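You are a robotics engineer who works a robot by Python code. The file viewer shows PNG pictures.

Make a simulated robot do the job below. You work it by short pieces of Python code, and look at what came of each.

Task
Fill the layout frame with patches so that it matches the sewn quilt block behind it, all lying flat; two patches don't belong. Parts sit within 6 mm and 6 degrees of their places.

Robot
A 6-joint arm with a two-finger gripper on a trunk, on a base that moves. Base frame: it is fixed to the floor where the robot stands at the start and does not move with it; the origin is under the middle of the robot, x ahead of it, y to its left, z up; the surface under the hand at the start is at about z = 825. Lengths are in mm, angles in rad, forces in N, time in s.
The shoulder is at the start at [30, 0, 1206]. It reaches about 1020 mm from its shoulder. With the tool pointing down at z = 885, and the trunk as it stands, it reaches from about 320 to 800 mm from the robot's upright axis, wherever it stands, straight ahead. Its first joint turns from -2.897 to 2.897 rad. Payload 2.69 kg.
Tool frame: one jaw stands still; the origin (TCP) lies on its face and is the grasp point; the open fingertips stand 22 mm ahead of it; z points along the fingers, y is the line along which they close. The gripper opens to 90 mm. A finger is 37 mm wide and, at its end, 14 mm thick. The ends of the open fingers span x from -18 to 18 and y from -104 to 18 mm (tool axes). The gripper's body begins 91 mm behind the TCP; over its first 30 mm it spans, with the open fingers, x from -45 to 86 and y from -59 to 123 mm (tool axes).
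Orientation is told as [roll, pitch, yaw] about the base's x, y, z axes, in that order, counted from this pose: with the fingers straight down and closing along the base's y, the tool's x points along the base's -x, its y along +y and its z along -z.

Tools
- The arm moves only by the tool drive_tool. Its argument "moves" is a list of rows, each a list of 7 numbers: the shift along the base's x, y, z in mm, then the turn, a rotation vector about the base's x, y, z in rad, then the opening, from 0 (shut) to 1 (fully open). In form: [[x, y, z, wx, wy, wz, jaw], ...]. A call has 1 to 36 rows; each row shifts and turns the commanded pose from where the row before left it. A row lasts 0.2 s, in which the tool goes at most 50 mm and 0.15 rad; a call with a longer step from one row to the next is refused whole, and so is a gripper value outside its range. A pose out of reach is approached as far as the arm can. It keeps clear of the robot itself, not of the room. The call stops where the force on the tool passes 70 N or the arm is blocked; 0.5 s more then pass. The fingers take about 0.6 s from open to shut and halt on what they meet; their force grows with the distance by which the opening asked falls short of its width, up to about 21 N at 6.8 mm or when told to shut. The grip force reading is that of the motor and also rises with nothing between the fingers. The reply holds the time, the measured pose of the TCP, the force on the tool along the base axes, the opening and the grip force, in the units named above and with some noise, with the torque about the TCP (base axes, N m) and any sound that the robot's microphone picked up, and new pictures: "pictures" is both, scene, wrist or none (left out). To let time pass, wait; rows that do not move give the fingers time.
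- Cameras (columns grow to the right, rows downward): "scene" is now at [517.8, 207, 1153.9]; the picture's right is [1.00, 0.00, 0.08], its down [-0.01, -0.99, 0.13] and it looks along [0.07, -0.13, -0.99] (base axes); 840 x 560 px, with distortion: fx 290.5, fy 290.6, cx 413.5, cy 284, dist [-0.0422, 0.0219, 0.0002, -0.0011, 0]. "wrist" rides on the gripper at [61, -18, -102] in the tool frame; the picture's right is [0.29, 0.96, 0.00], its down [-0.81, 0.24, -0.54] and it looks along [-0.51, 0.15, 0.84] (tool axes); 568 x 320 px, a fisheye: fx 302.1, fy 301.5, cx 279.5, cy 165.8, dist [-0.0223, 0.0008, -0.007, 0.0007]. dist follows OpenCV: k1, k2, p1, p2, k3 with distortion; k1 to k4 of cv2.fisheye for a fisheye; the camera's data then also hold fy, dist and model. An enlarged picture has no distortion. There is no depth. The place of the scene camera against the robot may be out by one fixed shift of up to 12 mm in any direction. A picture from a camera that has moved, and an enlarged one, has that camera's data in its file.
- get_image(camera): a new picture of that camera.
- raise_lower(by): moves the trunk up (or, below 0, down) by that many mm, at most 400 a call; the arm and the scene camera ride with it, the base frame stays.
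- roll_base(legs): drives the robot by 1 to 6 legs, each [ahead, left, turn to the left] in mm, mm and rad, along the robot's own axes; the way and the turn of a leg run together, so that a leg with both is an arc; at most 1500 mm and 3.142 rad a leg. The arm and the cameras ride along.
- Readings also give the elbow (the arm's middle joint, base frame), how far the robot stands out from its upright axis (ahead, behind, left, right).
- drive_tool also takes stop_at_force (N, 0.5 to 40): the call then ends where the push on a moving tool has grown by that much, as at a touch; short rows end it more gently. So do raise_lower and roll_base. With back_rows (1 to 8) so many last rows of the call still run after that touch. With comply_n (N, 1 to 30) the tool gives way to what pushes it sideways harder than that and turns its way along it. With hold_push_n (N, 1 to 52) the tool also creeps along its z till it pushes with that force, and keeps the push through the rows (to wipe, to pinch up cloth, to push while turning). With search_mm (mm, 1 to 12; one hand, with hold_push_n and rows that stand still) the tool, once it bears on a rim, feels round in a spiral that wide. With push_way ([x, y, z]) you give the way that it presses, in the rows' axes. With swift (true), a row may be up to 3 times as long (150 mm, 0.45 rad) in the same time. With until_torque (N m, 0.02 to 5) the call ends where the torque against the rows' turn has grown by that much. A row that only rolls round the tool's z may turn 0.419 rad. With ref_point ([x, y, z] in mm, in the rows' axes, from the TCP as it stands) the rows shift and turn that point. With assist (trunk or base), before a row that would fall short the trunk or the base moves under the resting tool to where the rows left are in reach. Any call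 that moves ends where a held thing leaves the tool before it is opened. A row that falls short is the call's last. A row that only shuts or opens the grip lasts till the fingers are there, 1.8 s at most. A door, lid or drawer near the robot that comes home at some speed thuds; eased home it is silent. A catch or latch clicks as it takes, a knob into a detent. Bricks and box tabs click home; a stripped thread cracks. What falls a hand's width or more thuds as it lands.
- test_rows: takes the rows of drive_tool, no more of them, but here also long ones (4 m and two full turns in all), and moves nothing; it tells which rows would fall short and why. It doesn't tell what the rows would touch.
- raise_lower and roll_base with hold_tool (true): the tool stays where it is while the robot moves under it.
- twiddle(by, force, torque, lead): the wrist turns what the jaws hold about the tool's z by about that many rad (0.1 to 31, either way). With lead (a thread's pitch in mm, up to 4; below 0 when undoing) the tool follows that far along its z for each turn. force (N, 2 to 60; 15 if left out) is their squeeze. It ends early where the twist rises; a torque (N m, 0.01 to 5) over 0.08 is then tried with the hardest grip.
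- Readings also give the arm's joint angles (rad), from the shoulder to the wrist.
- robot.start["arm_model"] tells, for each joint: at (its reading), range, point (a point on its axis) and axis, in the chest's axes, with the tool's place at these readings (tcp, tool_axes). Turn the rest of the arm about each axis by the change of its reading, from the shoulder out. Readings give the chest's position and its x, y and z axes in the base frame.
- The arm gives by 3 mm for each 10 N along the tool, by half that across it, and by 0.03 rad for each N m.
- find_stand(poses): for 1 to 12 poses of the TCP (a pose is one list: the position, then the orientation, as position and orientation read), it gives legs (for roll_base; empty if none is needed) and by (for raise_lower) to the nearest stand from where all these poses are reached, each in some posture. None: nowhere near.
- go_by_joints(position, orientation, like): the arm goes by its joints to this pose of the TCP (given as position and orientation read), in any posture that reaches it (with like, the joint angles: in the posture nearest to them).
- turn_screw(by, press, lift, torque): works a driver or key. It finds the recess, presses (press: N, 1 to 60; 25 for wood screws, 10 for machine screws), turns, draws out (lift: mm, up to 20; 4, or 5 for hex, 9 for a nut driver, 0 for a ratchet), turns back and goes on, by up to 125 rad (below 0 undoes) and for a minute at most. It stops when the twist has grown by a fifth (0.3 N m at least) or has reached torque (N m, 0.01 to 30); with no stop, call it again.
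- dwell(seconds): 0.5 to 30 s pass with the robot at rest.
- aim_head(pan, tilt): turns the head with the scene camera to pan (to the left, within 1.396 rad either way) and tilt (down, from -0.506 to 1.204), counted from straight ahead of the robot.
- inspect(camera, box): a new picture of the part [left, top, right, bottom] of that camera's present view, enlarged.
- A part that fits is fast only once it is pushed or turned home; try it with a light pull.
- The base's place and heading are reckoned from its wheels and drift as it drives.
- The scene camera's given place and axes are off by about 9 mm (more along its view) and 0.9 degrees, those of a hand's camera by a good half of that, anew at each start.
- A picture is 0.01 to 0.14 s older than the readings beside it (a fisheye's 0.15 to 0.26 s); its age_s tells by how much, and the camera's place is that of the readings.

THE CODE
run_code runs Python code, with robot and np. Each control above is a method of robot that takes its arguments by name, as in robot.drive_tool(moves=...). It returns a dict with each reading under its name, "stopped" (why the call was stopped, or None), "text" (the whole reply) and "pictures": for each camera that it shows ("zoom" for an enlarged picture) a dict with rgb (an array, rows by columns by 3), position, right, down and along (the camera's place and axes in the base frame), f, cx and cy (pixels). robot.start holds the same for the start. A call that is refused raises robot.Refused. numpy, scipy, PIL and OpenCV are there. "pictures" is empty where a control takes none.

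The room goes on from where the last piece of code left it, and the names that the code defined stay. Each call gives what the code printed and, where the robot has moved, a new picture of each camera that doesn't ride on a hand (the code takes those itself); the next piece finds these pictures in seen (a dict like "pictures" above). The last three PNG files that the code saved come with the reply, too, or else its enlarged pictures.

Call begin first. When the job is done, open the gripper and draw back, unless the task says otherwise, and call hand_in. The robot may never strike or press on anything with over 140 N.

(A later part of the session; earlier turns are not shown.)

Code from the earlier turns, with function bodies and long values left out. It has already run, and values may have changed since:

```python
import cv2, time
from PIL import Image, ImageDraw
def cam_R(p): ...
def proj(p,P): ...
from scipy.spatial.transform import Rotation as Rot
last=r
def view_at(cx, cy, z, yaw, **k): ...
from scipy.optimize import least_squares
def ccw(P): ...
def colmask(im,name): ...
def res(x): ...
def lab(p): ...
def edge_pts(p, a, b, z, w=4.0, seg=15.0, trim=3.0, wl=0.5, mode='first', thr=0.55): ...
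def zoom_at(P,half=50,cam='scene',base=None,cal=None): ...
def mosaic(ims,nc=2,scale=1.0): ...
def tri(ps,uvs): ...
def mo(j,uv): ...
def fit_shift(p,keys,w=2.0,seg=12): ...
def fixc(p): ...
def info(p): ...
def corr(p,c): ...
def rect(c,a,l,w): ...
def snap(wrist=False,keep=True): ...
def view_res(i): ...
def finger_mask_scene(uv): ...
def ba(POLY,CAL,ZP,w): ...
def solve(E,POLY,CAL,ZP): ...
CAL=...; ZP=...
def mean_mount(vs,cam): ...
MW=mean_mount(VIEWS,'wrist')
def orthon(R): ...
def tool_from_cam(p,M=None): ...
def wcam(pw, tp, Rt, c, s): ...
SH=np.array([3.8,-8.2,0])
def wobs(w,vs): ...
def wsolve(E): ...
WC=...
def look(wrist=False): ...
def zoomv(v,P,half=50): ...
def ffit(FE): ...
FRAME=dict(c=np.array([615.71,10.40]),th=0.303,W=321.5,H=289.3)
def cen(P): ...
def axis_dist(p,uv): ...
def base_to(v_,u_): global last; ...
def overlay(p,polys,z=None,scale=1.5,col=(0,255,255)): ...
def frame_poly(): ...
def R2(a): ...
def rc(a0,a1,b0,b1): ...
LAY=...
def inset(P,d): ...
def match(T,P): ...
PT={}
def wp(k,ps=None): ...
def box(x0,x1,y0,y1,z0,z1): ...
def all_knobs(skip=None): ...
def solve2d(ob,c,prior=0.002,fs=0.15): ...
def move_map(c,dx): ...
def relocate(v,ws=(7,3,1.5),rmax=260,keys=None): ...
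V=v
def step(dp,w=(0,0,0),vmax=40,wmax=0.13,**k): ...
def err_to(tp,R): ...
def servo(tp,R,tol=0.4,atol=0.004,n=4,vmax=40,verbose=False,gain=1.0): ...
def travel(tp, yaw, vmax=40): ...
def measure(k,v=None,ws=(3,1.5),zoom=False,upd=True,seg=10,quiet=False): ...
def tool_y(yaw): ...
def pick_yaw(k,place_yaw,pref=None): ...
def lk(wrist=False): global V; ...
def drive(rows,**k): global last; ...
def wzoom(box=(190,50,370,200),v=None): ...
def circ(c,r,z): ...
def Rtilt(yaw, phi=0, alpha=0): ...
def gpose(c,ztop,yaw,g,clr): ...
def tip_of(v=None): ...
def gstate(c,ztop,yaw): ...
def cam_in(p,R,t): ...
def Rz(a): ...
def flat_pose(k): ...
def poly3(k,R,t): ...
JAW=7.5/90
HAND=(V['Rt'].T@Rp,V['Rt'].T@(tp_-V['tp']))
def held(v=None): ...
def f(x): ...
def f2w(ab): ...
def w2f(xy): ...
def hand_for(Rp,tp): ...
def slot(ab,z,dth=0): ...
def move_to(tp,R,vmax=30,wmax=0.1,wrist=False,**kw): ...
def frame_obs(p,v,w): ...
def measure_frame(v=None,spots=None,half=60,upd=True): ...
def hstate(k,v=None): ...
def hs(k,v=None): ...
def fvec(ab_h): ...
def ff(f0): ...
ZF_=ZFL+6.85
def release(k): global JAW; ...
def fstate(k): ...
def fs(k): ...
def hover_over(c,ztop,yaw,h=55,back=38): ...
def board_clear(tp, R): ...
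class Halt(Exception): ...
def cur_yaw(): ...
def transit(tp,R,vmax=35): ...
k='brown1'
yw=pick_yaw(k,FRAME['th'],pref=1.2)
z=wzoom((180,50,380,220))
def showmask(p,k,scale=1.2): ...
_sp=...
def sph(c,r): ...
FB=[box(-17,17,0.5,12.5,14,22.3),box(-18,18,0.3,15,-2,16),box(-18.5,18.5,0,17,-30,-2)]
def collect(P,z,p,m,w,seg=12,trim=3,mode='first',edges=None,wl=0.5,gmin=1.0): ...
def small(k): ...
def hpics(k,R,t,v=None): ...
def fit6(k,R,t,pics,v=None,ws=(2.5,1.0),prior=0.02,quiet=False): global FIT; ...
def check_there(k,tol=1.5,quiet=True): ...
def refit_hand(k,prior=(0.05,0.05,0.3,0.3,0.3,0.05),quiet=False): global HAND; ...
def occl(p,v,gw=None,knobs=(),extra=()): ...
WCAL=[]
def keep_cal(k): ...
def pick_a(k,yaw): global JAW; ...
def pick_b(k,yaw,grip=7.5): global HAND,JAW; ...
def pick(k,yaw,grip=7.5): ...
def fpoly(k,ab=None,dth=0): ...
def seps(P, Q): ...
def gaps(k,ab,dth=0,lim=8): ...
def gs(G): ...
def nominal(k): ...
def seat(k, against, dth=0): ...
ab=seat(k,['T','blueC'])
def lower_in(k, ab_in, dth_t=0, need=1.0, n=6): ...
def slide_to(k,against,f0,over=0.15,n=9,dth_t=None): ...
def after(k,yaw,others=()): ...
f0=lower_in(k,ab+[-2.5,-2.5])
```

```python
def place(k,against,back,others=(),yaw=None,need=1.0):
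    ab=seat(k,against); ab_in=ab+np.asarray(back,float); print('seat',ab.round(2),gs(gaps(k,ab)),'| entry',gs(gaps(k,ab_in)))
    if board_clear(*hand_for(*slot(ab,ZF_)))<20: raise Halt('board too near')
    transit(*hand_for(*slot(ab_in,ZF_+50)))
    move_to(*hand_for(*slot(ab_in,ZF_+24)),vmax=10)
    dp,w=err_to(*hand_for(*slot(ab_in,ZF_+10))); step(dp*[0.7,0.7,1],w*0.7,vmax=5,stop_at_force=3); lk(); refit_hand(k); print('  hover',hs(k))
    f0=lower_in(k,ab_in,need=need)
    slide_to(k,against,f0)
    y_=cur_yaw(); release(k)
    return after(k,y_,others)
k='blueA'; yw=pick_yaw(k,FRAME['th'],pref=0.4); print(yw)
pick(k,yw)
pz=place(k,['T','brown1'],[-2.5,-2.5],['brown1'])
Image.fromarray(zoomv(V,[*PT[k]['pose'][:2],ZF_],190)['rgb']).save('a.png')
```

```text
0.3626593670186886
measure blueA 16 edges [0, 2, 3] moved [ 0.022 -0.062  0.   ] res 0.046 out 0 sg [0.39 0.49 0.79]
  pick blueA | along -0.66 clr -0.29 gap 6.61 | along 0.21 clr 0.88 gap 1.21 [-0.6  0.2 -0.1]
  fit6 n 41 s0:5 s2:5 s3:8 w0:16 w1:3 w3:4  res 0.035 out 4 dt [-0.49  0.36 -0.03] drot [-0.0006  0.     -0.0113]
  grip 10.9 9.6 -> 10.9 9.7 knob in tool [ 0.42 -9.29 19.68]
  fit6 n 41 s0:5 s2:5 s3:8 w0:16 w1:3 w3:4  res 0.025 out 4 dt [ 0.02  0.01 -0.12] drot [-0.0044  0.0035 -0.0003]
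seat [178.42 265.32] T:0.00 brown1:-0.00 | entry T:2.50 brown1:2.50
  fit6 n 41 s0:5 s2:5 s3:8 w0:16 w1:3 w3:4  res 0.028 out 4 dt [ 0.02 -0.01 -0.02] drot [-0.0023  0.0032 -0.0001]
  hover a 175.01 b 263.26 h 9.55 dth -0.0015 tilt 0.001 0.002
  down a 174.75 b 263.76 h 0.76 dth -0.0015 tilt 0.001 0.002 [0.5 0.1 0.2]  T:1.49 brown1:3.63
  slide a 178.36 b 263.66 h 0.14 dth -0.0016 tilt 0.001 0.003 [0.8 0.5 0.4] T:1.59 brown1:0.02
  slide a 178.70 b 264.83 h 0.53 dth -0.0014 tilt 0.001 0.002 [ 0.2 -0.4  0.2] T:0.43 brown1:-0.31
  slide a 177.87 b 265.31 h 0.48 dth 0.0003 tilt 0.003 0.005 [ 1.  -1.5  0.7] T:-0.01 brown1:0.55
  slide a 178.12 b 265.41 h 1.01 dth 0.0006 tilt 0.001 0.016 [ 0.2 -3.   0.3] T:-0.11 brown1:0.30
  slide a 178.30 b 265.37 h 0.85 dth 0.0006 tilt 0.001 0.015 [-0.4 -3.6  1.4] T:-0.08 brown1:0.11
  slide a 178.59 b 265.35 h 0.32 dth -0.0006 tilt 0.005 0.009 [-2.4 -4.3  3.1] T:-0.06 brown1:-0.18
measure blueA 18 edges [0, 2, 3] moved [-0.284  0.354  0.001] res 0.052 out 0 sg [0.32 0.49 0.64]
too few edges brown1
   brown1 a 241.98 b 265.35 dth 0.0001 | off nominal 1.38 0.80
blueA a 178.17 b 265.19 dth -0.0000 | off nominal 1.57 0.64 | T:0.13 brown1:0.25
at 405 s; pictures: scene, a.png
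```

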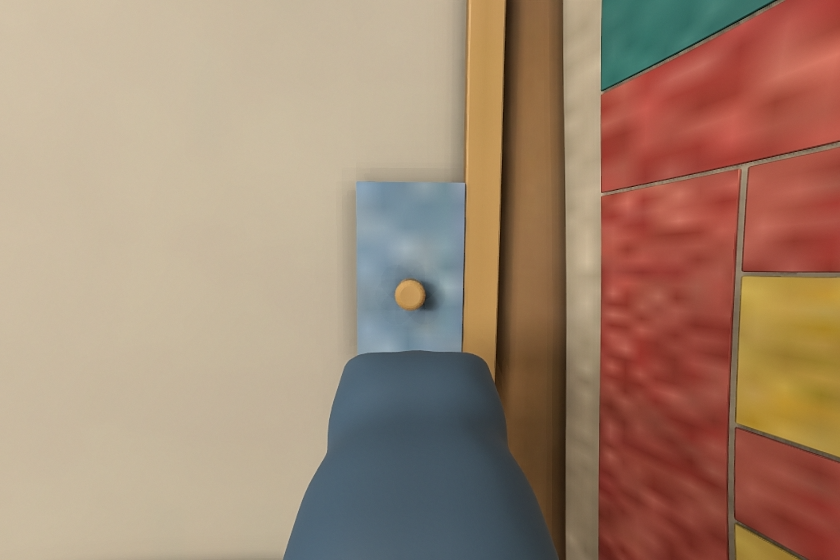

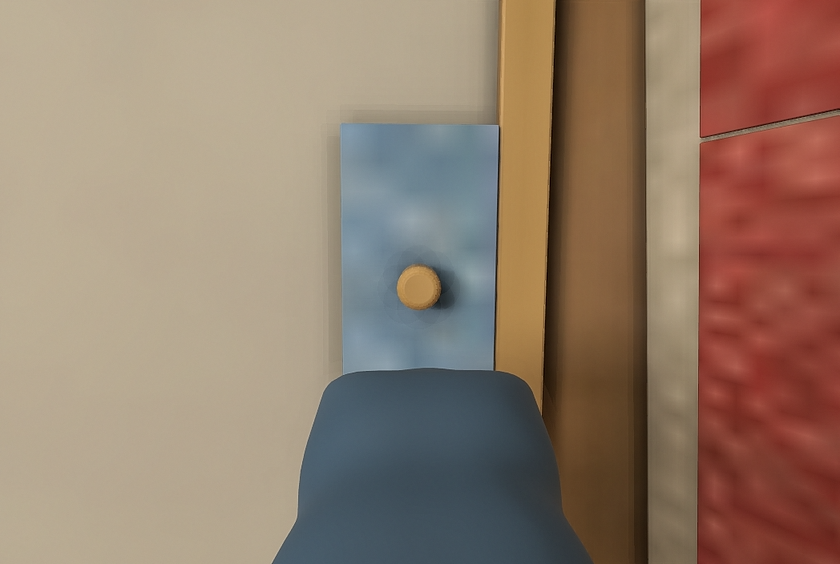

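```python
transit(*hover_over(PT['brown1']['pose'][:2],ZF_,FRAME['th'],h=80,back=110),vmax=20)
for j in ('blueC','brown1','blueA'): measure(j,zoom=True,ws=(1,0.6)); print(fs(j),gs(gaps(j,*fstate(j))))
measure_frame()
for j in ('blueC','brown1','blueA'): print(fs(j),gs(gaps(j,*fstate(j))))
for kk,ys in (('redD2',(0.3,1.8)),('blueB',(1.6,0.3,-1.0))):
    c=PT[kk]['pose'][:2]
    transit(*hover_over(c,ZP,ys[0],h=60,back=45)); measure(kk,zoom=True)
    for y_ in ys:
        transit(*gpose(c,ZP,y_,40,2)); keep_cal(kk); move_to(*gpose(c,ZP,y_,22,2),vmax=8); keep_cal(kk); step([0,0,25],vmax=12); lk()
def wres(x):
    out=[]
    for o in WCAL:
        s_=np.r_[x[6:8],SH[2]]; pos=o['tp']-s_+o['Rt']@(MW[0]+x[:3]); d=o['Rt']@MW[1]@Rot.from_rotvec(x[3:6]/100).as_matrix()@o['ray']
        W=pos+d*(o['z']-pos[2])/d[2]; out.append((W[:2]-o['a'])@o['n'])
    return np.array(out)
x0=np.r_[WC[:3],WC[3:]*100,SH[:2]]
so=least_squares(lambda x:np.r_[wres(x),(x-x0)*0.3],x0,loss='soft_l1',f_scale=0.1)
print(len(WCAL),np.median(np.abs(wres(x0))),np.median(np.abs(wres(so.x))),x0.round(3),so.x.round(3))
tt=np.array([o['t'] for o in WCAL]); r0=wres(x0); r1=wres(so.x)
for t_ in sorted(set(tt)): print(t_,(tt==t_).sum(),np.abs(r0[tt==t_]).mean().round(2),np.abs(r1[tt==t_]).mean().round(2))
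```

```text
measure blueC 20 edges [0, 1, 2, 3] moved [-0.147  0.369  0.001] res 0.036 out 0 sg [0.29 0.35 0.76]
blueC a 289.30 b 265.18 dth 0.0008 | off nominal 0.70 0.63 R:0.10 T:0.11 brown1:-0.26
measure brown1 14 edges [0, 1, 2, 3] moved [-0.183  0.12  -0.001] res 0.031 out 3 sg [0.56 0.38 1.43]
brown1 a 241.82 b 265.21 dth -0.0004 | off nominal 1.22 0.66 T:0.10 blueA:0.08 blueC:-0.11
measure blueA 11 edges [0, 1, 2] moved [-0.356  0.664  0.003] res 0.053 out 0 sg [0.82 0.54 1.4 ]
blueA a 177.43 b 265.04 dth 0.0026 | off nominal 0.83 0.49 T:0.15 brown1:0.76
frame 3 pics {0: 0, 1: 18, 2: 5, 3: 0} moved [ 1.441e-01 -1.985e-01 -1.000e-04] res 0.003 per edge [nan, -0.0, -0.0, nan] [0.65 0.26 0.29]
blueC a 289.06 b 265.11 dth 0.0009 | off nominal 0.46 0.56 R:0.34 T:0.18 brown1:-0.11
brown1 a 241.58 b 265.14 dth -0.0004 | off nominal 0.98 0.59 T:0.17 blueA:0.76 blueC:-0.11
blueA a 177.19 b 264.97 dth 0.0027 | off nominal 0.59 0.42 T:0.23 brown1:0.76
measure redD2 21 edges [0, 1, 3] moved [-0.015 -0.1    0.001] res 0.075 out 0 sg [0.31 0.55 0.46]
measure blueB 22 edges [0, 1, 2] moved [ 0.098 -0.059 -0.   ] res 0.074 out 0 sg [0.5  0.24 0.45]
196 0.25562726133203956 0.05109948826775716 [ 5.000e-03 -3.704e+00 -1.749e+00  4.280e-01 -5.560e-01  7.700e-02
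  2.267e+00 -6.450e+00] [-0.114 -3.729 -1.567  0.666 -0.738  0.111  2.128 -6.694]
369.5 17 0.18 0.09
412.4 18 0.17 0.04
414.2 17 0.08 0.05
419.8 22 0.45 0.11
421.6 18 0.44 0.08
426.8 18 0.25 0.08
428.7 17 0.22 0.04
434.2 19 0.28 0.07
435.9 18 0.32 0.09
441.5 17 0.32 0.04
443.2 15 0.34 0.08
at 445 s; pictures: scene, 767_zoom.png, 775_zoom.png, 780_zoom.png
```

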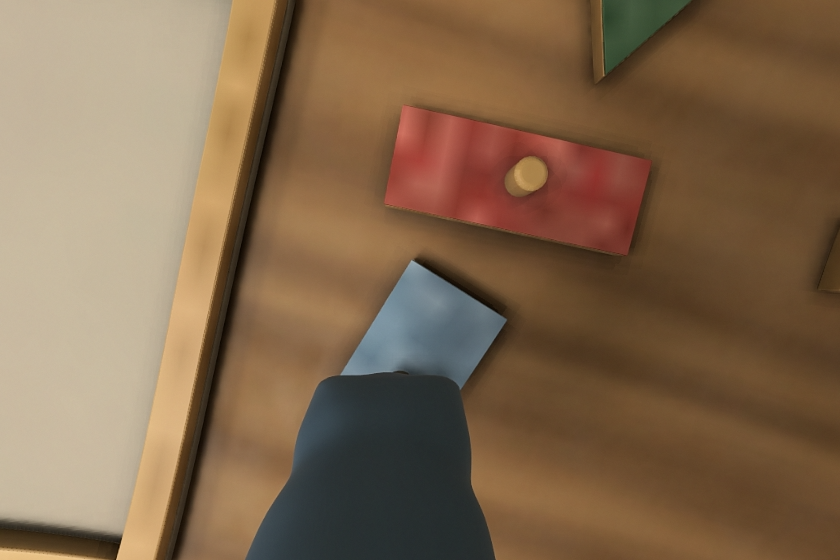

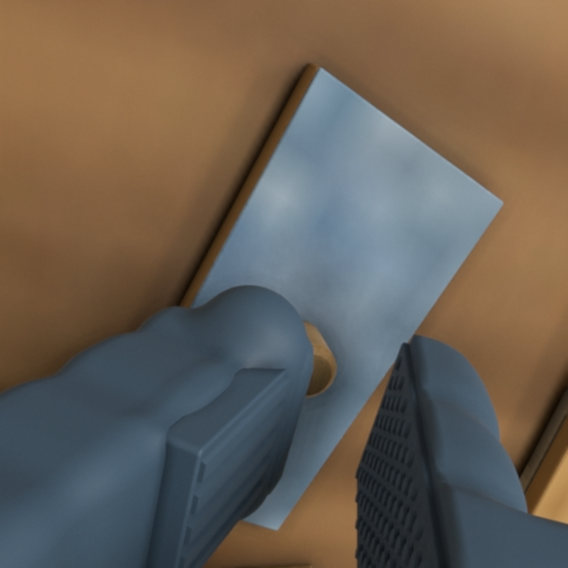

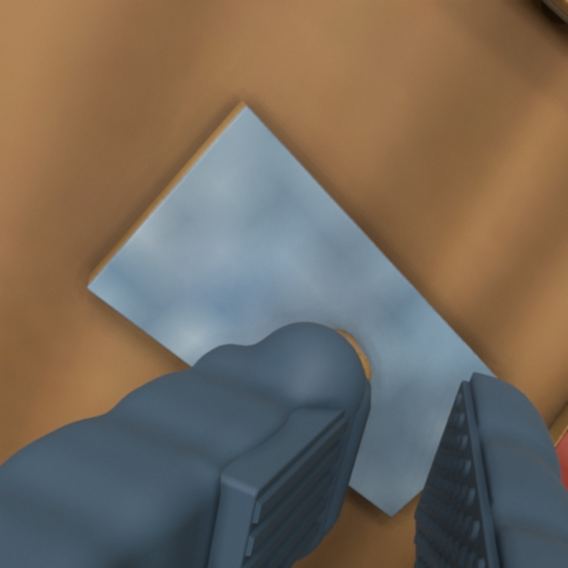

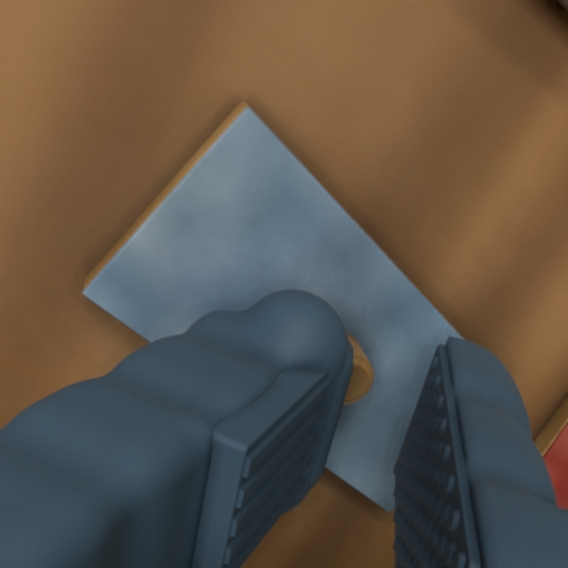

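```python
WC=np.r_[so.x[:3],so.x[3:6]/100]; SH[:2]=so.x[6:8]; lk()
def zoom_patch(k,v=None,pad=12):
    v=v or V; d=PT[k]
    uv=proj(v['sc'],np.c_[wp(k),np.full(len(d['T']),d['z'])]); lo=np.maximum(uv.min(0)-pad,0); hi=np.minimum(uv.max(0)+pad,[840,560])
    if uv.min()<-3000 or (hi-lo).min()<25: return None
    z=robot.inspect(camera='scene',box=[int(lo[0]),int(lo[1]),int(hi[0]),int(hi[1])])['pictures']['zoom']; fixc(z); lab(z); return corr(z,CAL)
def multi_fit(k,pv,w=1.0,grow=True):
    R,t=flat_pose(k); T=PT[k]['T']; O=[];D=[];A_=[];N_=[];I_=[]
    for ip,(p,v) in enumerate(pv):
        m=occl(p,v,knobs=all_knobs()); q=cam_in(p,R,t)
        for e,pt,n,d in collect(T,0,q,m,w,seg=7,trim=3):
            dd=R@(np.r_[pt,0]-q['position']); O.append(p['position']); D.append(dd/np.linalg.norm(dd)); A_.append(T[e]); N_.append(n); I_.append((ip,e))
    O,D,A_,N_=map(np.array,(O,D,A_,N_))
    def f(x):
        Rx=Rot.from_rotvec(x[3:6]/40).as_matrix()@R; tx=t+x[:3]
        o=(O-tx)@Rx; d=D@Rx; W=o[:,:2]-d[:,:2]*(o[:,2]/d[:,2])[:,None]
        return np.r_[((W-A_)*N_).sum(1)-x[6],x*0.01]
    so=least_squares(f,np.zeros(7),loss='soft_l1',f_scale=0.08); x=so.x; r_=so.fun[:-7]
    return x,r_,I_
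MV={j:[] for j in ('blueC','brown1','blueA')}; MVv=[]
for ab,y_,h in (((150,230),0.3,75),((290,200),0.3,75),((230,150),0.3,70),((230,215),-0.8,90)):
    transit(*gpose(f2w(ab)-tool_y(y_)*50,ZF_,y_,h,0),vmax=25); MVv.append(V)
    for j in MV:
        p=zoom_patch(j)
        if p is not None: MV[j].append((p,V))
for j in MV:
    x,r_,I_=multi_fit(j,MV[j],1.3); print(j,len(r_),x.round(3),np.median(np.abs(r_)).round(3),w2f(PT[j]['pose'][:2]+x[:2]).round(2))
    print('   ',{i:round(float(np.median([r for r,ii in zip(r_,I_) if ii==i])),2) for i in sorted(set(I_))})
mosaic([np.array(overlay(p,[wp('blueA')],ZF_,0.9)) for p,v_ in MV['blueA']]).save('a.png')
```

```text
blueC 84 [ 0.031 -0.084  0.352  0.15  -0.424  0.021 -0.114] 0.04 [289.15 265.12]
    {(1, 0): -0.02, (1, 1): -0.04, (1, 2): -0.08, (1, 3): 0.06, (2, 0): 0.09, (2, 1): 0.04, (2, 2): 0.01, (2, 3): -0.04, (3, 0): -0.1, (3, 1): 0.04, (3, 2): 0.0, (3, 3): 0.0}
brown1 62 [ 0.17   0.04   0.001  0.029 -0.378 -0.046  0.03 ] 0.037 [241.59 265.31]
    {(0, 2): 0.18, (0, 3): -0.08, (1, 0): 0.03, (1, 1): -0.02, (1, 2): -0.14, (1, 3): -0.02, (2, 0): 0.01, (2, 1): 0.04, (2, 2): 0.01, (2, 3): -0.09, (3, 0): -0.01, (3, 1): -0.03, (3, 2): 0.14, (3, 3): 0.11}
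blueA 126 [ 0.279 -0.525  0.318  0.137 -0.622 -0.146 -0.167] 0.044 [177.77 265.08]
    {(0, 0): -0.01, (0, 1): 0.0, (0, 2): -0.05, (0, 3): -0.03, (1, 0): 0.01, (1, 1): -0.2, (1, 2): 0.03, (2, 0): 0.06, (2, 1): 0.03, (2, 2): 0.0, (2, 3): 0.06, (3, 0): -0.07, (3, 1): 0.12, (3, 2): 0.01, (3, 3): 0.08}
at 458 s; pictures: scene, a.png
```

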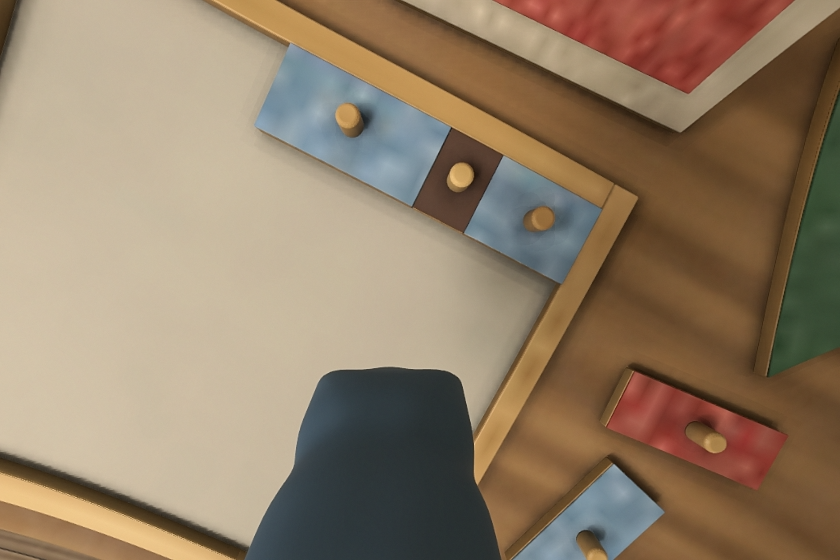

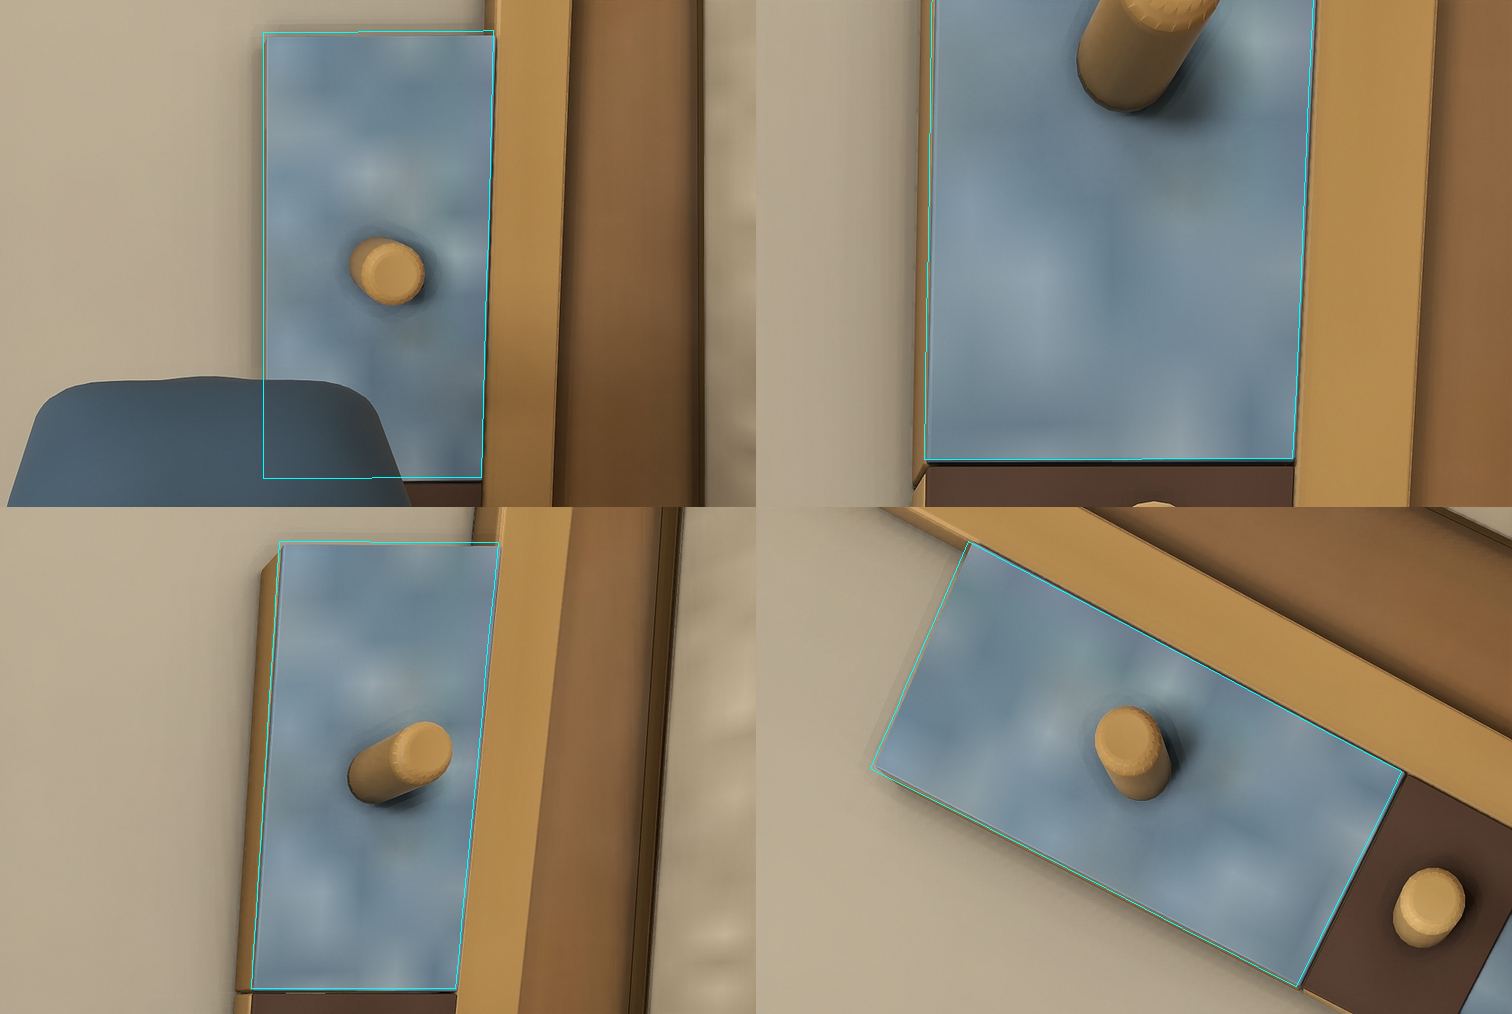

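```python
for j in MV:
    x,r_,I_=multi_fit(j,MV[j],1.3); PT[j]['pose']=PT[j]['pose']+np.r_[x[:2],x[5]/40]
measure_frame()
for j in MV: print(fs(j),gs(gaps(j,*fstate(j))))
def slide_to(k,against,f0,over=0.1,n=9):
    for i in range(n):
        ab,h,dth,tl=hstate(k); G=gaps(k,ab,dth,40); F=ff(f0)
        Nn=np.array([G[j][1] for j in against]); fn=np.linalg.lstsq(Nn.T,F[:2],rcond=0.2)[0]
        need=[]; done=True
        for j,f_ in zip(against,fn):
            g=G[j][0]
            if (g<0.15) or (f_>1.3 and g<0.7): need.append(0.0 if f_<2.5 else -0.25)
            else: need.append(g+over); done=False
        if done and h<1.5: break
        if np.linalg.norm(F[:2])>7: raise Halt('pushing too hard %s %s'%(F,gs(G)))
        d=np.linalg.lstsq(Nn,-np.array(need),rcond=0.2)[0]
        L=np.linalg.norm(d); d=d*(0.75 if L>0.8 else 1.0)*min(1,4/max(L,1e-6))
        dz=np.clip((0.5-h)*0.6,-1,1) if F[2]<1.5 else 0.3
        step(fvec(np.r_[d,dz]),vmax=1.2); lk()
        if np.linalg.norm(ff(f0))>1.8: refit_hand(k,quiet=True)
        ab,h,dth,tl=hstate(k); print('  slide',hs(k),ff(f0),gs(gaps(k,ab,dth,5)))
def after(k,yaw,others=()):
    ext=np.abs((wp(k)-PT[k]['pose'][:2])@tool_y(yaw)).max()
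    h=55 if np.ptp(PT[k]['T'],axis=0).max()<110 else 85
    tp,R=hover_over(PT[k]['pose'][:2],ZF_,yaw,h=h,back=max(45,ext+12))
    if board_clear(tp,R)<25: tp,R=hover_over(PT[k]['pose'][:2],ZF_,yaw,h=h,back=15)
    transit(tp,R,vmax=20)
    pz=measure(k,zoom=True,ws=(1.5,0.7))
    for j in others:
        p0=PT[j]['pose'].copy(); measure(j,ws=(1.0,0.7),quiet=True,zoom=True); print('  ',fs(j),'(moved %.2f)'%np.linalg.norm(PT[j]['pose'][:2]-p0[:2])); PT[j]['pose']=p0
    print(fs(k),'|',gs(gaps(k,*fstate(k),lim=6)))
    return pz
k='brown2'; yw=pick_yaw(k,FRAME['th'],pref=-0.6); print(yw)
pick(k,yw)
pz=place(k,['T','blueA'],[-2.5,-2.5])
Image.fromarray(zoomv(V,[*PT[k]['pose'][:2],ZF_],130)['rgb']).save('a.png')
```

```text
frame 5 pics {0: 9, 1: 10, 2: 24, 3: 0} moved [-1.560e-02  1.009e-01  1.000e-04] res 0.011 per edge [-0.03, 0.0, -0.01, nan] [0.2  0.41 0.13]
blueC a 289.27 b 265.08 dth 0.0013 | off nominal 0.67 0.53 R:0.12 T:0.19 brown1:-0.07
brown1 a 241.71 b 265.29 dth -0.0017 | off nominal 1.11 0.74 T:0.01 blueA:0.24 blueC:-0.07
blueA a 177.89 b 265.06 dth -0.0011 | off nominal 1.29 0.51 T:0.21 brown1:0.24
-1.1604962665275338
measure brown2 14 edges [0, 1, 2, 3] moved [ 0.085  0.058 -0.003] res 0.051 out 1 sg [0.37 0.44 1.4 ]
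  pick brown2 | along 1.45 clr 0.84 gap 6.64 | along -0.11 clr 0.98 gap 0.74 [0.1 0.2 0.1]
  fit6 n 13 s2:2 w0:8 w2:2 w3:1  res 0.012 out 1 dt [ 0.95 -0.18  0.01] drot [-0.0001 -0.0001  0.0135]
  grip 10.7 10.0 -> 10.7 9.5 knob in tool [-0.12 -9.45 19.92]
  fit6 n 13 s2:2 w0:8 w2:2 w3:1  res 0.009 out 0 dt [-0.02 -0.03 -0.07] drot [-0.0014 -0.0001  0.0001]
seat [114.3  265.32] T:0.00 blueA:0.00 | entry T:2.50 blueA:2.50
  fit6 n 11 w0:8 w2:2 w3:1  res 0.002 out 0 dt [-0.03 -0.03 -0.04] drot [-0.0007  0.0012  0.0013]
  hover a 112.33 b 262.53 h 11.47 dth 0.0006 tilt 0.002 -0.000
  down a 112.11 b 262.82 h 0.37 dth 0.0007 tilt 0.002 -0.000 [-0.1 -0.4 -0.3]  T:2.49 blueA:2.18
  slide a 114.09 b 265.21 h 0.66 dth 0.0011 tilt 0.002 0.000 [-0.5 -1.5  0.4] T:0.09 blueA:0.19
  slide a 114.10 b 265.21 h 0.66 dth 0.0011 tilt 0.002 0.000 [-0.7 -1.   0.3] T:0.10 blueA:0.18
  slide a 114.90 b 265.29 h 0.16 dth 0.0024 tilt 0.003 -0.001 [-1.5 -0.9  0.5] T:-0.01 blueA:-0.65
measure brown2 14 edges [0, 1, 2, 3] moved [-0.052 -0.191 -0.004] res 0.043 out 1 sg [0.44 0.36 1.4 ]
brown2 a 115.07 b 265.19 dth -0.0015 | off nominal 2.47 0.64 | T:0.11 blueA:-0.75
at 497 s; pictures: scene, a.png
```

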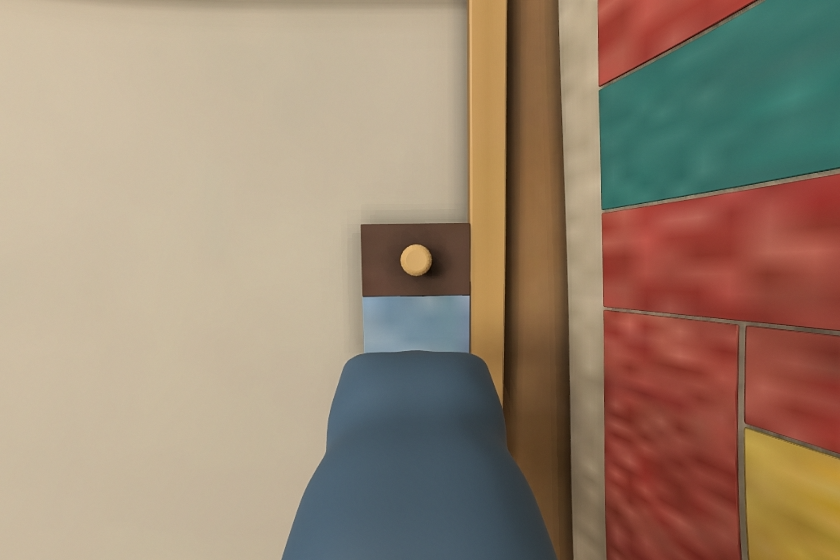

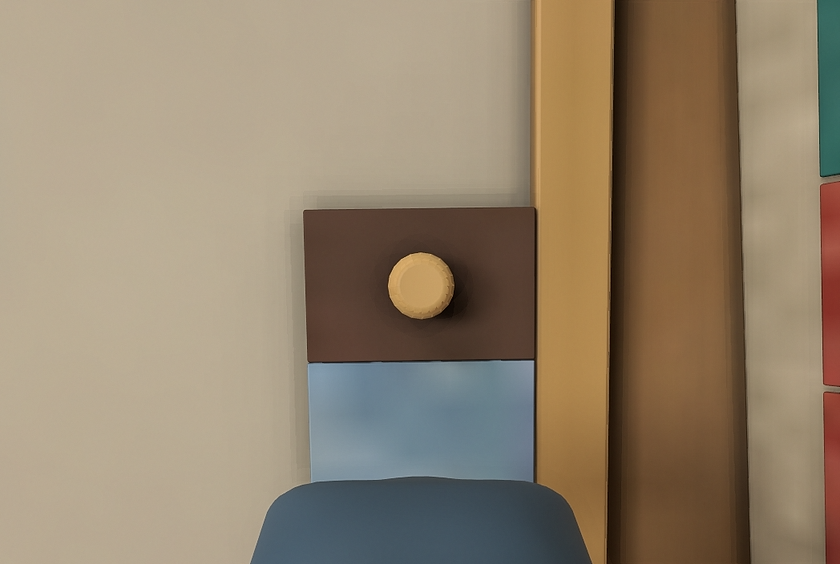

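```python
transit(*gpose(f2w((110,190)),ZF_,FRAME['th'],110,0),vmax=25); measure_frame()
for j in ('brown2',): measure(j,zoom=True,ws=(1,0.6)); print(fs(j))
for j in ('blueA','brown1','blueC'): PT[j]['pose'][:2]+=fvec([{'blueA':0.7,'brown1':0.3,'blueC':0.15}[j],0,0])[:2]
k='blueB'; yw=pick_yaw(k,FRAME['th'],pref=1.2); print(yw)
pick(k,yw)
pz=place(k,['T','brown2'],[-1.9,-2.5])
transit(*gpose(f2w((260,190)),ZF_,FRAME['th'],150,0),vmax=25)
for j in ('blueB','brown2','blueA','brown1','blueC'): measure(j,zoom=True,ws=(1,0.6),upd=j!='blueB'); print(fs(j),gs(gaps(j,*fstate(j))))
```

```text
frame 11 pics {0: 25, 1: 0, 2: 22, 3: 38} moved [-1.841e-01  5.750e-02 -1.000e-04] res 0.013 per edge [-0.01, nan, -0.01, 0.0] [0.15 0.16 0.07]
measure brown2 14 edges [0, 1, 2, 3] moved [ 0.028 -0.029  0.   ] res 0.035 out 0 sg [0.4  0.36 1.35]
brown2 a 115.20 b 265.36 dth -0.0011 | off nominal 2.60 0.81
1.5821242383045337
measure blueB 18 edges [0, 2, 3] moved [ 0.06   0.081 -0.   ] res 0.041 out 0 sg [0.5  0.3  0.64]
  pick blueB | along -1.81 clr -0.61 gap 5.25 | along 1.00 clr -0.02 gap 0.64 [-0.6 -0.6  0.9]
  fit6 n 42 s0:7 s2:4 s3:8 w0:16 w1:3 w3:4  res 0.024 out 0 dt [-0.21 -0.04 -0.01] drot [-0.0004  0.0002 -0.0052]
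  grip 10.7 9.6 -> 10.7 10.0 knob in tool [ 0.62 -9.22 19.64]
  fit6 n 42 s0:7 s2:4 s3:8 w0:16 w1:3 w3:4  res 0.028 out 0 dt [-0.02  0.01 -0.17] drot [-0.0046  0.0011  0.0001]
seat [ 51.62 265.32] L:3.84 T:0.00 brown2:0.00 | entry L:1.94 T:2.50 brown2:1.90
  fit6 n 41 s0:5 s2:5 s3:8 w0:16 w1:3 w3:4  res 0.042 out 0 dt [ 0.11 -0.11 -0.21] drot [-0.0022  0.0011  0.001 ]
  hover a 49.36 b 262.48 h 8.93 dth 0.0012 tilt -0.006 0.003
  down a 49.78 b 263.49 h 0.93 dth 0.0010 tilt -0.006 0.003 [ 0.2 -0.   0. ]  L:1.97 T:1.78 brown2:1.81
  slide a 51.22 b 264.10 h 0.83 dth 0.0011 tilt -0.006 0.003 [ 0.   0.1 -0. ] L:3.42 T:1.17 brown2:0.37
  slide a 51.63 b 265.43 h 1.02 dth 0.0012 tilt -0.006 0.003 [-0.3 -0.5  0.2] L:3.82 T:-0.17 brown2:-0.04
measure blueB 26 edges [0, 1, 2, 3] moved [-0.224 -0.128 -0.002] res 0.046 out 0 sg [0.25 0.34 0.44]
blueB a 51.68 b 265.18 dth -0.0004 | off nominal 3.08 0.63 | L:3.89 T:0.12 brown2:-0.06
measure blueB 18 edges [0, 1, 2] moved [-0.034  0.595 -0.   ] res 0.034 out 0 sg [0.32 0.49 0.64]
blueB a 51.68 b 265.18 dth -0.0004 | off nominal 3.08 0.63 L:3.89 T:0.12 brown2:-0.06
measure brown2 14 edges [0, 1, 2, 3] moved [0.223 0.313 0.   ] res 0.008 out 0 sg [0.4  0.36 1.35]
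brown2 a 114.97 b 265.67 dth -0.0006 | off nominal 2.37 1.12 T:-0.36 blueB:-0.28 blueA:0.15
measure blueA 26 edges [0, 1, 2, 3] moved [-0.095  0.327  0.001] res 0.042 out 0 sg [0.25 0.34 0.44]
blueA a 178.35 b 265.23 dth -0.0003 | off nominal 1.75 0.68 T:0.08 brown2:-0.19 brown1:0.17
measure brown1 14 edges [0, 1, 2, 3] moved [-0.04   0.16   0.001] res 0.131 out 0 sg [0.4  0.36 1.35]
brown1 a 241.94 b 265.46 dth -0.0001 | off nominal 1.34 0.91 T:-0.14 blueA:0.03 blueC:-0.02
measure blueC 13 edges [0, 1, 2, 3] moved [ 0.115  0.04  -0.001] res 0.024 out 0 sg [0.38 0.44 0.92]
blueC a 289.51 b 265.37 dth 0.0002 | off nominal 0.91 0.82 R:-0.10 T:-0.06 brown1:0.00
at 540 s; pictures: scene, 971_zoom.png, 972_zoom.png, 973_zoom.png
```

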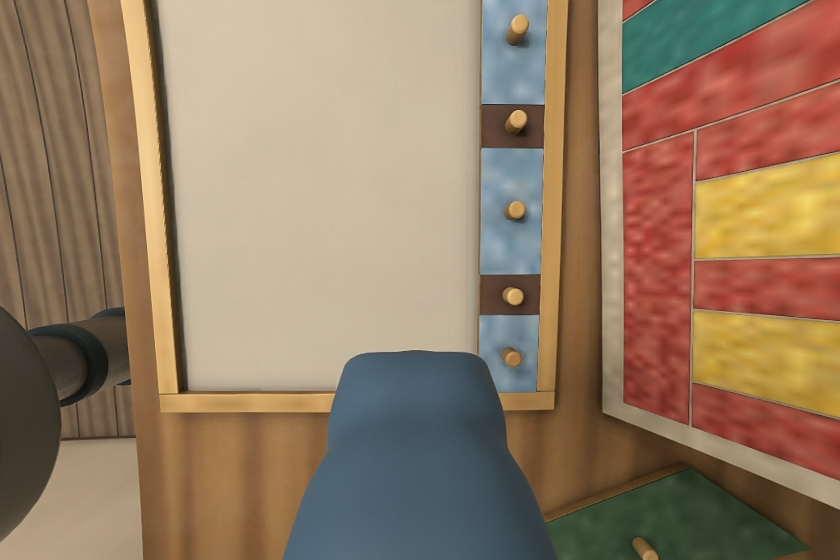

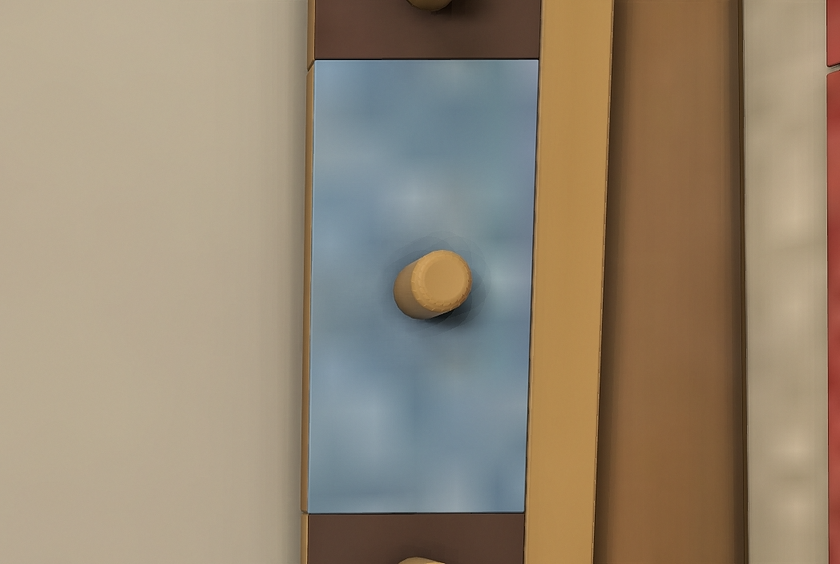

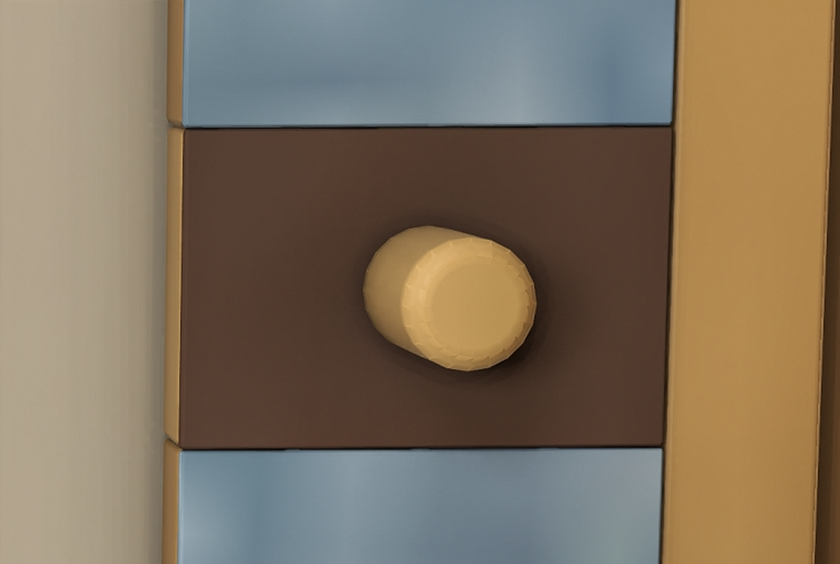

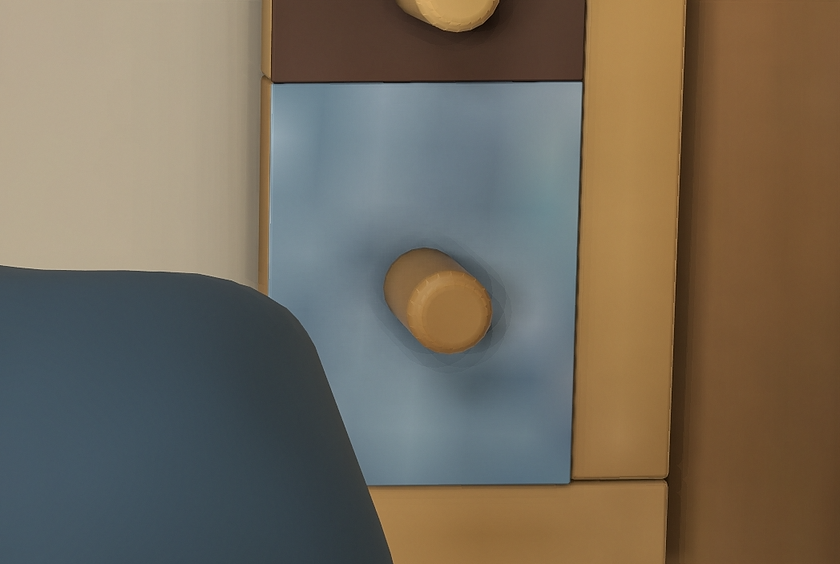

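```python
k='redL2'; yw=pick_yaw(k,FRAME['th'],pref=1.5); print(yw)
pick(k,yw)
pz=place(k,['B','R'],[-3,3])
overlay(pz,[wp(k)],ZF_,1.2).save('a.png')
```

```text
1.8145621633960936
measure redL2 25 edges [0, 2, 3] moved [ 0.229 -0.069 -0.   ] res 0.068 out 0 sg [0.57 0.36 0.34]
  pick redL2 | along 0.27 clr 0.29 gap 6.48 | along -0.81 clr -0.19 gap 0.59 [ 0.8 -0.   1.2]
  fit6 n 64 s0:12 s2:12 s3:6 w0:24 w2:4 w3:6  res 0.034 out 0 dt [-0.72 -0.16 -0.04] drot [-0.0006 -0.0013  0.0027]
  grip 10.9 9.2 -> 10.9 9.5 knob in tool [-0.73 -9.2  19.64]
  fit6 n 64 s0:12 s2:12 s3:6 w0:24 w2:4 w3:6  res 0.023 out 0 dt [-0.01  0.05 -0.15] drot [-0.0015 -0.0027  0.0006]
seat [225.42  19.78] R:0.00 B:0.00 | entry R:3.00 B:3.00
  fit6 n 64 s0:12 s2:12 s3:6 w0:24 w2:4 w3:6  res 0.017 out 0 dt [ 0.19  0.07 -0.07] drot [-0.0052 -0.002  -0.0004]
  hover a 220.91 b 23.70 h 10.91 dth -0.0022 tilt -0.006 -0.001
  down a 222.06 b 22.98 h 0.24 dth -0.0021 tilt -0.005 -0.000 [-0.4  0.1  0.9]  R:3.32 B:3.01
  slide a 224.63 b 21.47 h 0.31 dth -0.0024 tilt -0.006 -0.000 [-0.   0.2  0.2] R:0.74 B:1.46
  slide a 225.25 b 19.93 h 0.42 dth 0.0005 tilt -0.001 -0.002 [-1.3  1.3  0.7] R:0.15 B:0.10
  slide a 225.28 b 19.95 h 0.38 dth 0.0009 tilt -0.001 -0.001 [-1.7  1.7  0.4] R:0.12 B:0.08
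measure redL2 35 edges [0, 1, 2] moved [ 0.097  0.4   -0.003] res 0.073 out 0 sg [0.25 0.55 0.2 ]
redL2 a 224.93 b 20.16 dth -0.0019 | off nominal 0.33 -0.39 | R:0.45 B:0.20
at 581 s; pictures: scene, a.png
```

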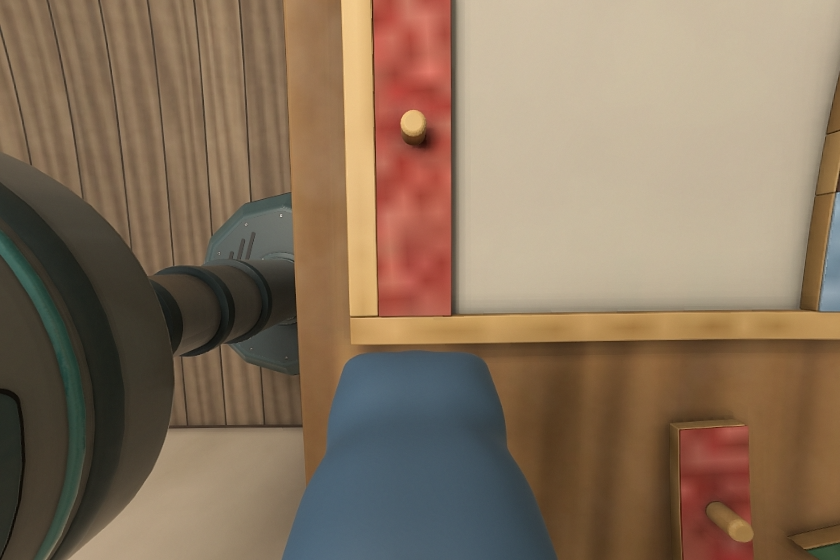

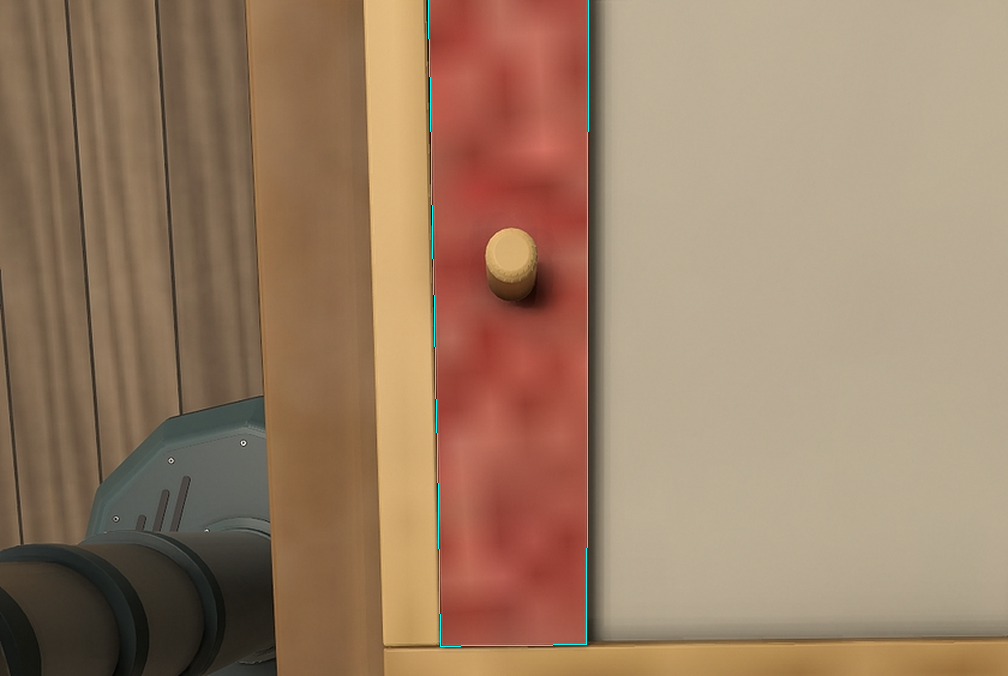

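```python
def place_yaw_set(k,py,pref=0.4): return pick_yaw(k,py,pref)
k='redD2'; yw=pick_yaw(k,FRAME['th']+np.pi/2,pref=0.4); print(yw)
pick(k,yw)
pz=place(k,['B','L'],[3,3])
ims=[np.array(overlay(pz,[wp(k)],ZF_,0.9))]
k='redS3'; yw=pick_yaw(k,FRAME['th']+np.pi/2,pref=0.4); print(yw)
pick(k,yw)
pz=place(k,['redL2','R'],[-3,3])
ims.append(np.array(overlay(pz,[wp(k)],ZF_,0.9))); mosaic(ims).save('a.png')
```

```text
0.3696948368799897
measure redD2 17 edges [0, 1, 3] moved [0.004 0.084 0.   ] res 0.067 out 0 sg [0.37 0.55 0.67]
  pick redD2 | along 0.24 clr 0.53 gap 7.02 | along -0.05 clr 1.64 gap 0.61 [0.5 0.3 1.2]
  fit6 n 37 s0:6 s1:5 s3:5 w0:4 w1:14 w2:2 w3:1  res 0.056 out 0 dt [-0.6   2.47 -0.02] drot [-0.0003  0.0003  0.018 ]
  grip 10.6 11.4 -> 10.6 11.5 knob in tool [-0.51 -9.27 19.66]
  fit6 n 36 s0:6 s1:5 s3:5 w0:3 w1:14 w2:2 w3:1  res 0.023 out 0 dt [ 0.03  0.02 -0.16] drot [-0.004   0.0056 -0.    ]
seat [19.78 51.78] L:0.00 B:-0.00 | entry L:3.00 B:3.00
  fit6 n 37 s0:6 s1:5 s3:5 w0:4 w1:14 w2:2 w3:1  res 0.014 out 0 dt [-0.03 -0.02  0.01] drot [ 0.0017 -0.0007  0.0007]
  hover a 22.08 b 55.18 h 9.68 dth 0.0019 tilt -0.004 -0.002
  down a 24.17 b 55.47 h 0.68 dth 0.0017 tilt -0.004 -0.001 [-0.1  0.2 -0.3]  L:4.30 B:3.66
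  slide a 21.13 b 53.80 h 1.38 dth 0.0017 tilt -0.004 -0.002 [-0.1  0.2 -0.1] L:1.26 B:1.98
  slide a 20.00 b 51.95 h 0.47 dth 0.0015 tilt -0.005 -0.001 [0.4 0.7 0.3] L:0.14 B:0.14
measure redD2 26 edges [0, 1, 2, 3] moved [ 0.765  0.132 -0.002] res 0.037 out 0 sg [0.4  0.25 0.39]
redD2 a 20.10 b 52.72 dth -0.0003 | off nominal -0.50 0.17 | L:0.30 B:0.94
0.15858300468222852
measure redS3 13 edges [0, 1, 3] moved [ 0.393 -0.203  0.001] res 0.048 out 0 sg [0.34 0.57 1.12]
  pick redS3 | along -0.37 clr 0.34 gap 5.33 | along 0.13 clr -0.31 gap 0.71 [0.1 0.1 0.4]
  fit6 n 17 s0:8 s1:2 s3:2 w1:5  res 0.035 out 0 dt [ 0.4  -0.33 -0.01] drot [-0.0003 -0.0001  0.0059]
  grip 10.3 9.6 -> 10.3 8.8 knob in tool [-0.04 -9.56 19.62]
  fit6 n 17 s0:8 s1:2 s3:2 w1:5  res 0.031 out 0 dt [ 0.01 -0.05 -0.09] drot [-0.0078  0.0015 -0.0001]
seat [305.42  71.6 ] R:0.00 redL2:0.00 | entry R:3.00 redL2:2.99
  fit6 n 17 s0:8 s1:2 s3:2 w1:5  res 0.031 out 0 dt [-0.05 -0.02  0.08] drot [-0.0003 -0.0055  0.002 ]
  hover a 303.71 b 74.68 h 9.72 dth 0.0007 tilt 0.001 -0.008
  down a 303.17 b 74.96 h 1.42 dth 0.0006 tilt 0.001 -0.008 [-0.3  0.1  0.6]  R:2.23 redL2:3.35
  slide a 303.74 b 72.67 h 0.31 dth 0.0006 tilt 0.001 -0.007 [-0.5  0.5  0.1] R:1.66 redL2:1.06
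  slide a 305.08 b 73.01 h 0.62 dth 0.0007 tilt 0.001 -0.008 [-0.  -0.2 -0.1] R:0.32 redL2:1.40
  slide a 305.25 b 71.45 h 0.47 dth 0.0008 tilt 0.001 -0.009 [-1.1  1.3  0.3] R:0.15 redL2:-0.16
measure redS3 18 edges [0, 1, 2, 3] moved [ 0.242  0.09  -0.001] res 0.026 out 0 sg [0.4  0.3  0.85]
redS3 a 305.23 b 71.71 dth -0.0002 | off nominal 0.63 -0.84 | R:0.18 redL2:0.11
at 662 s; pictures: scene, a.png
```

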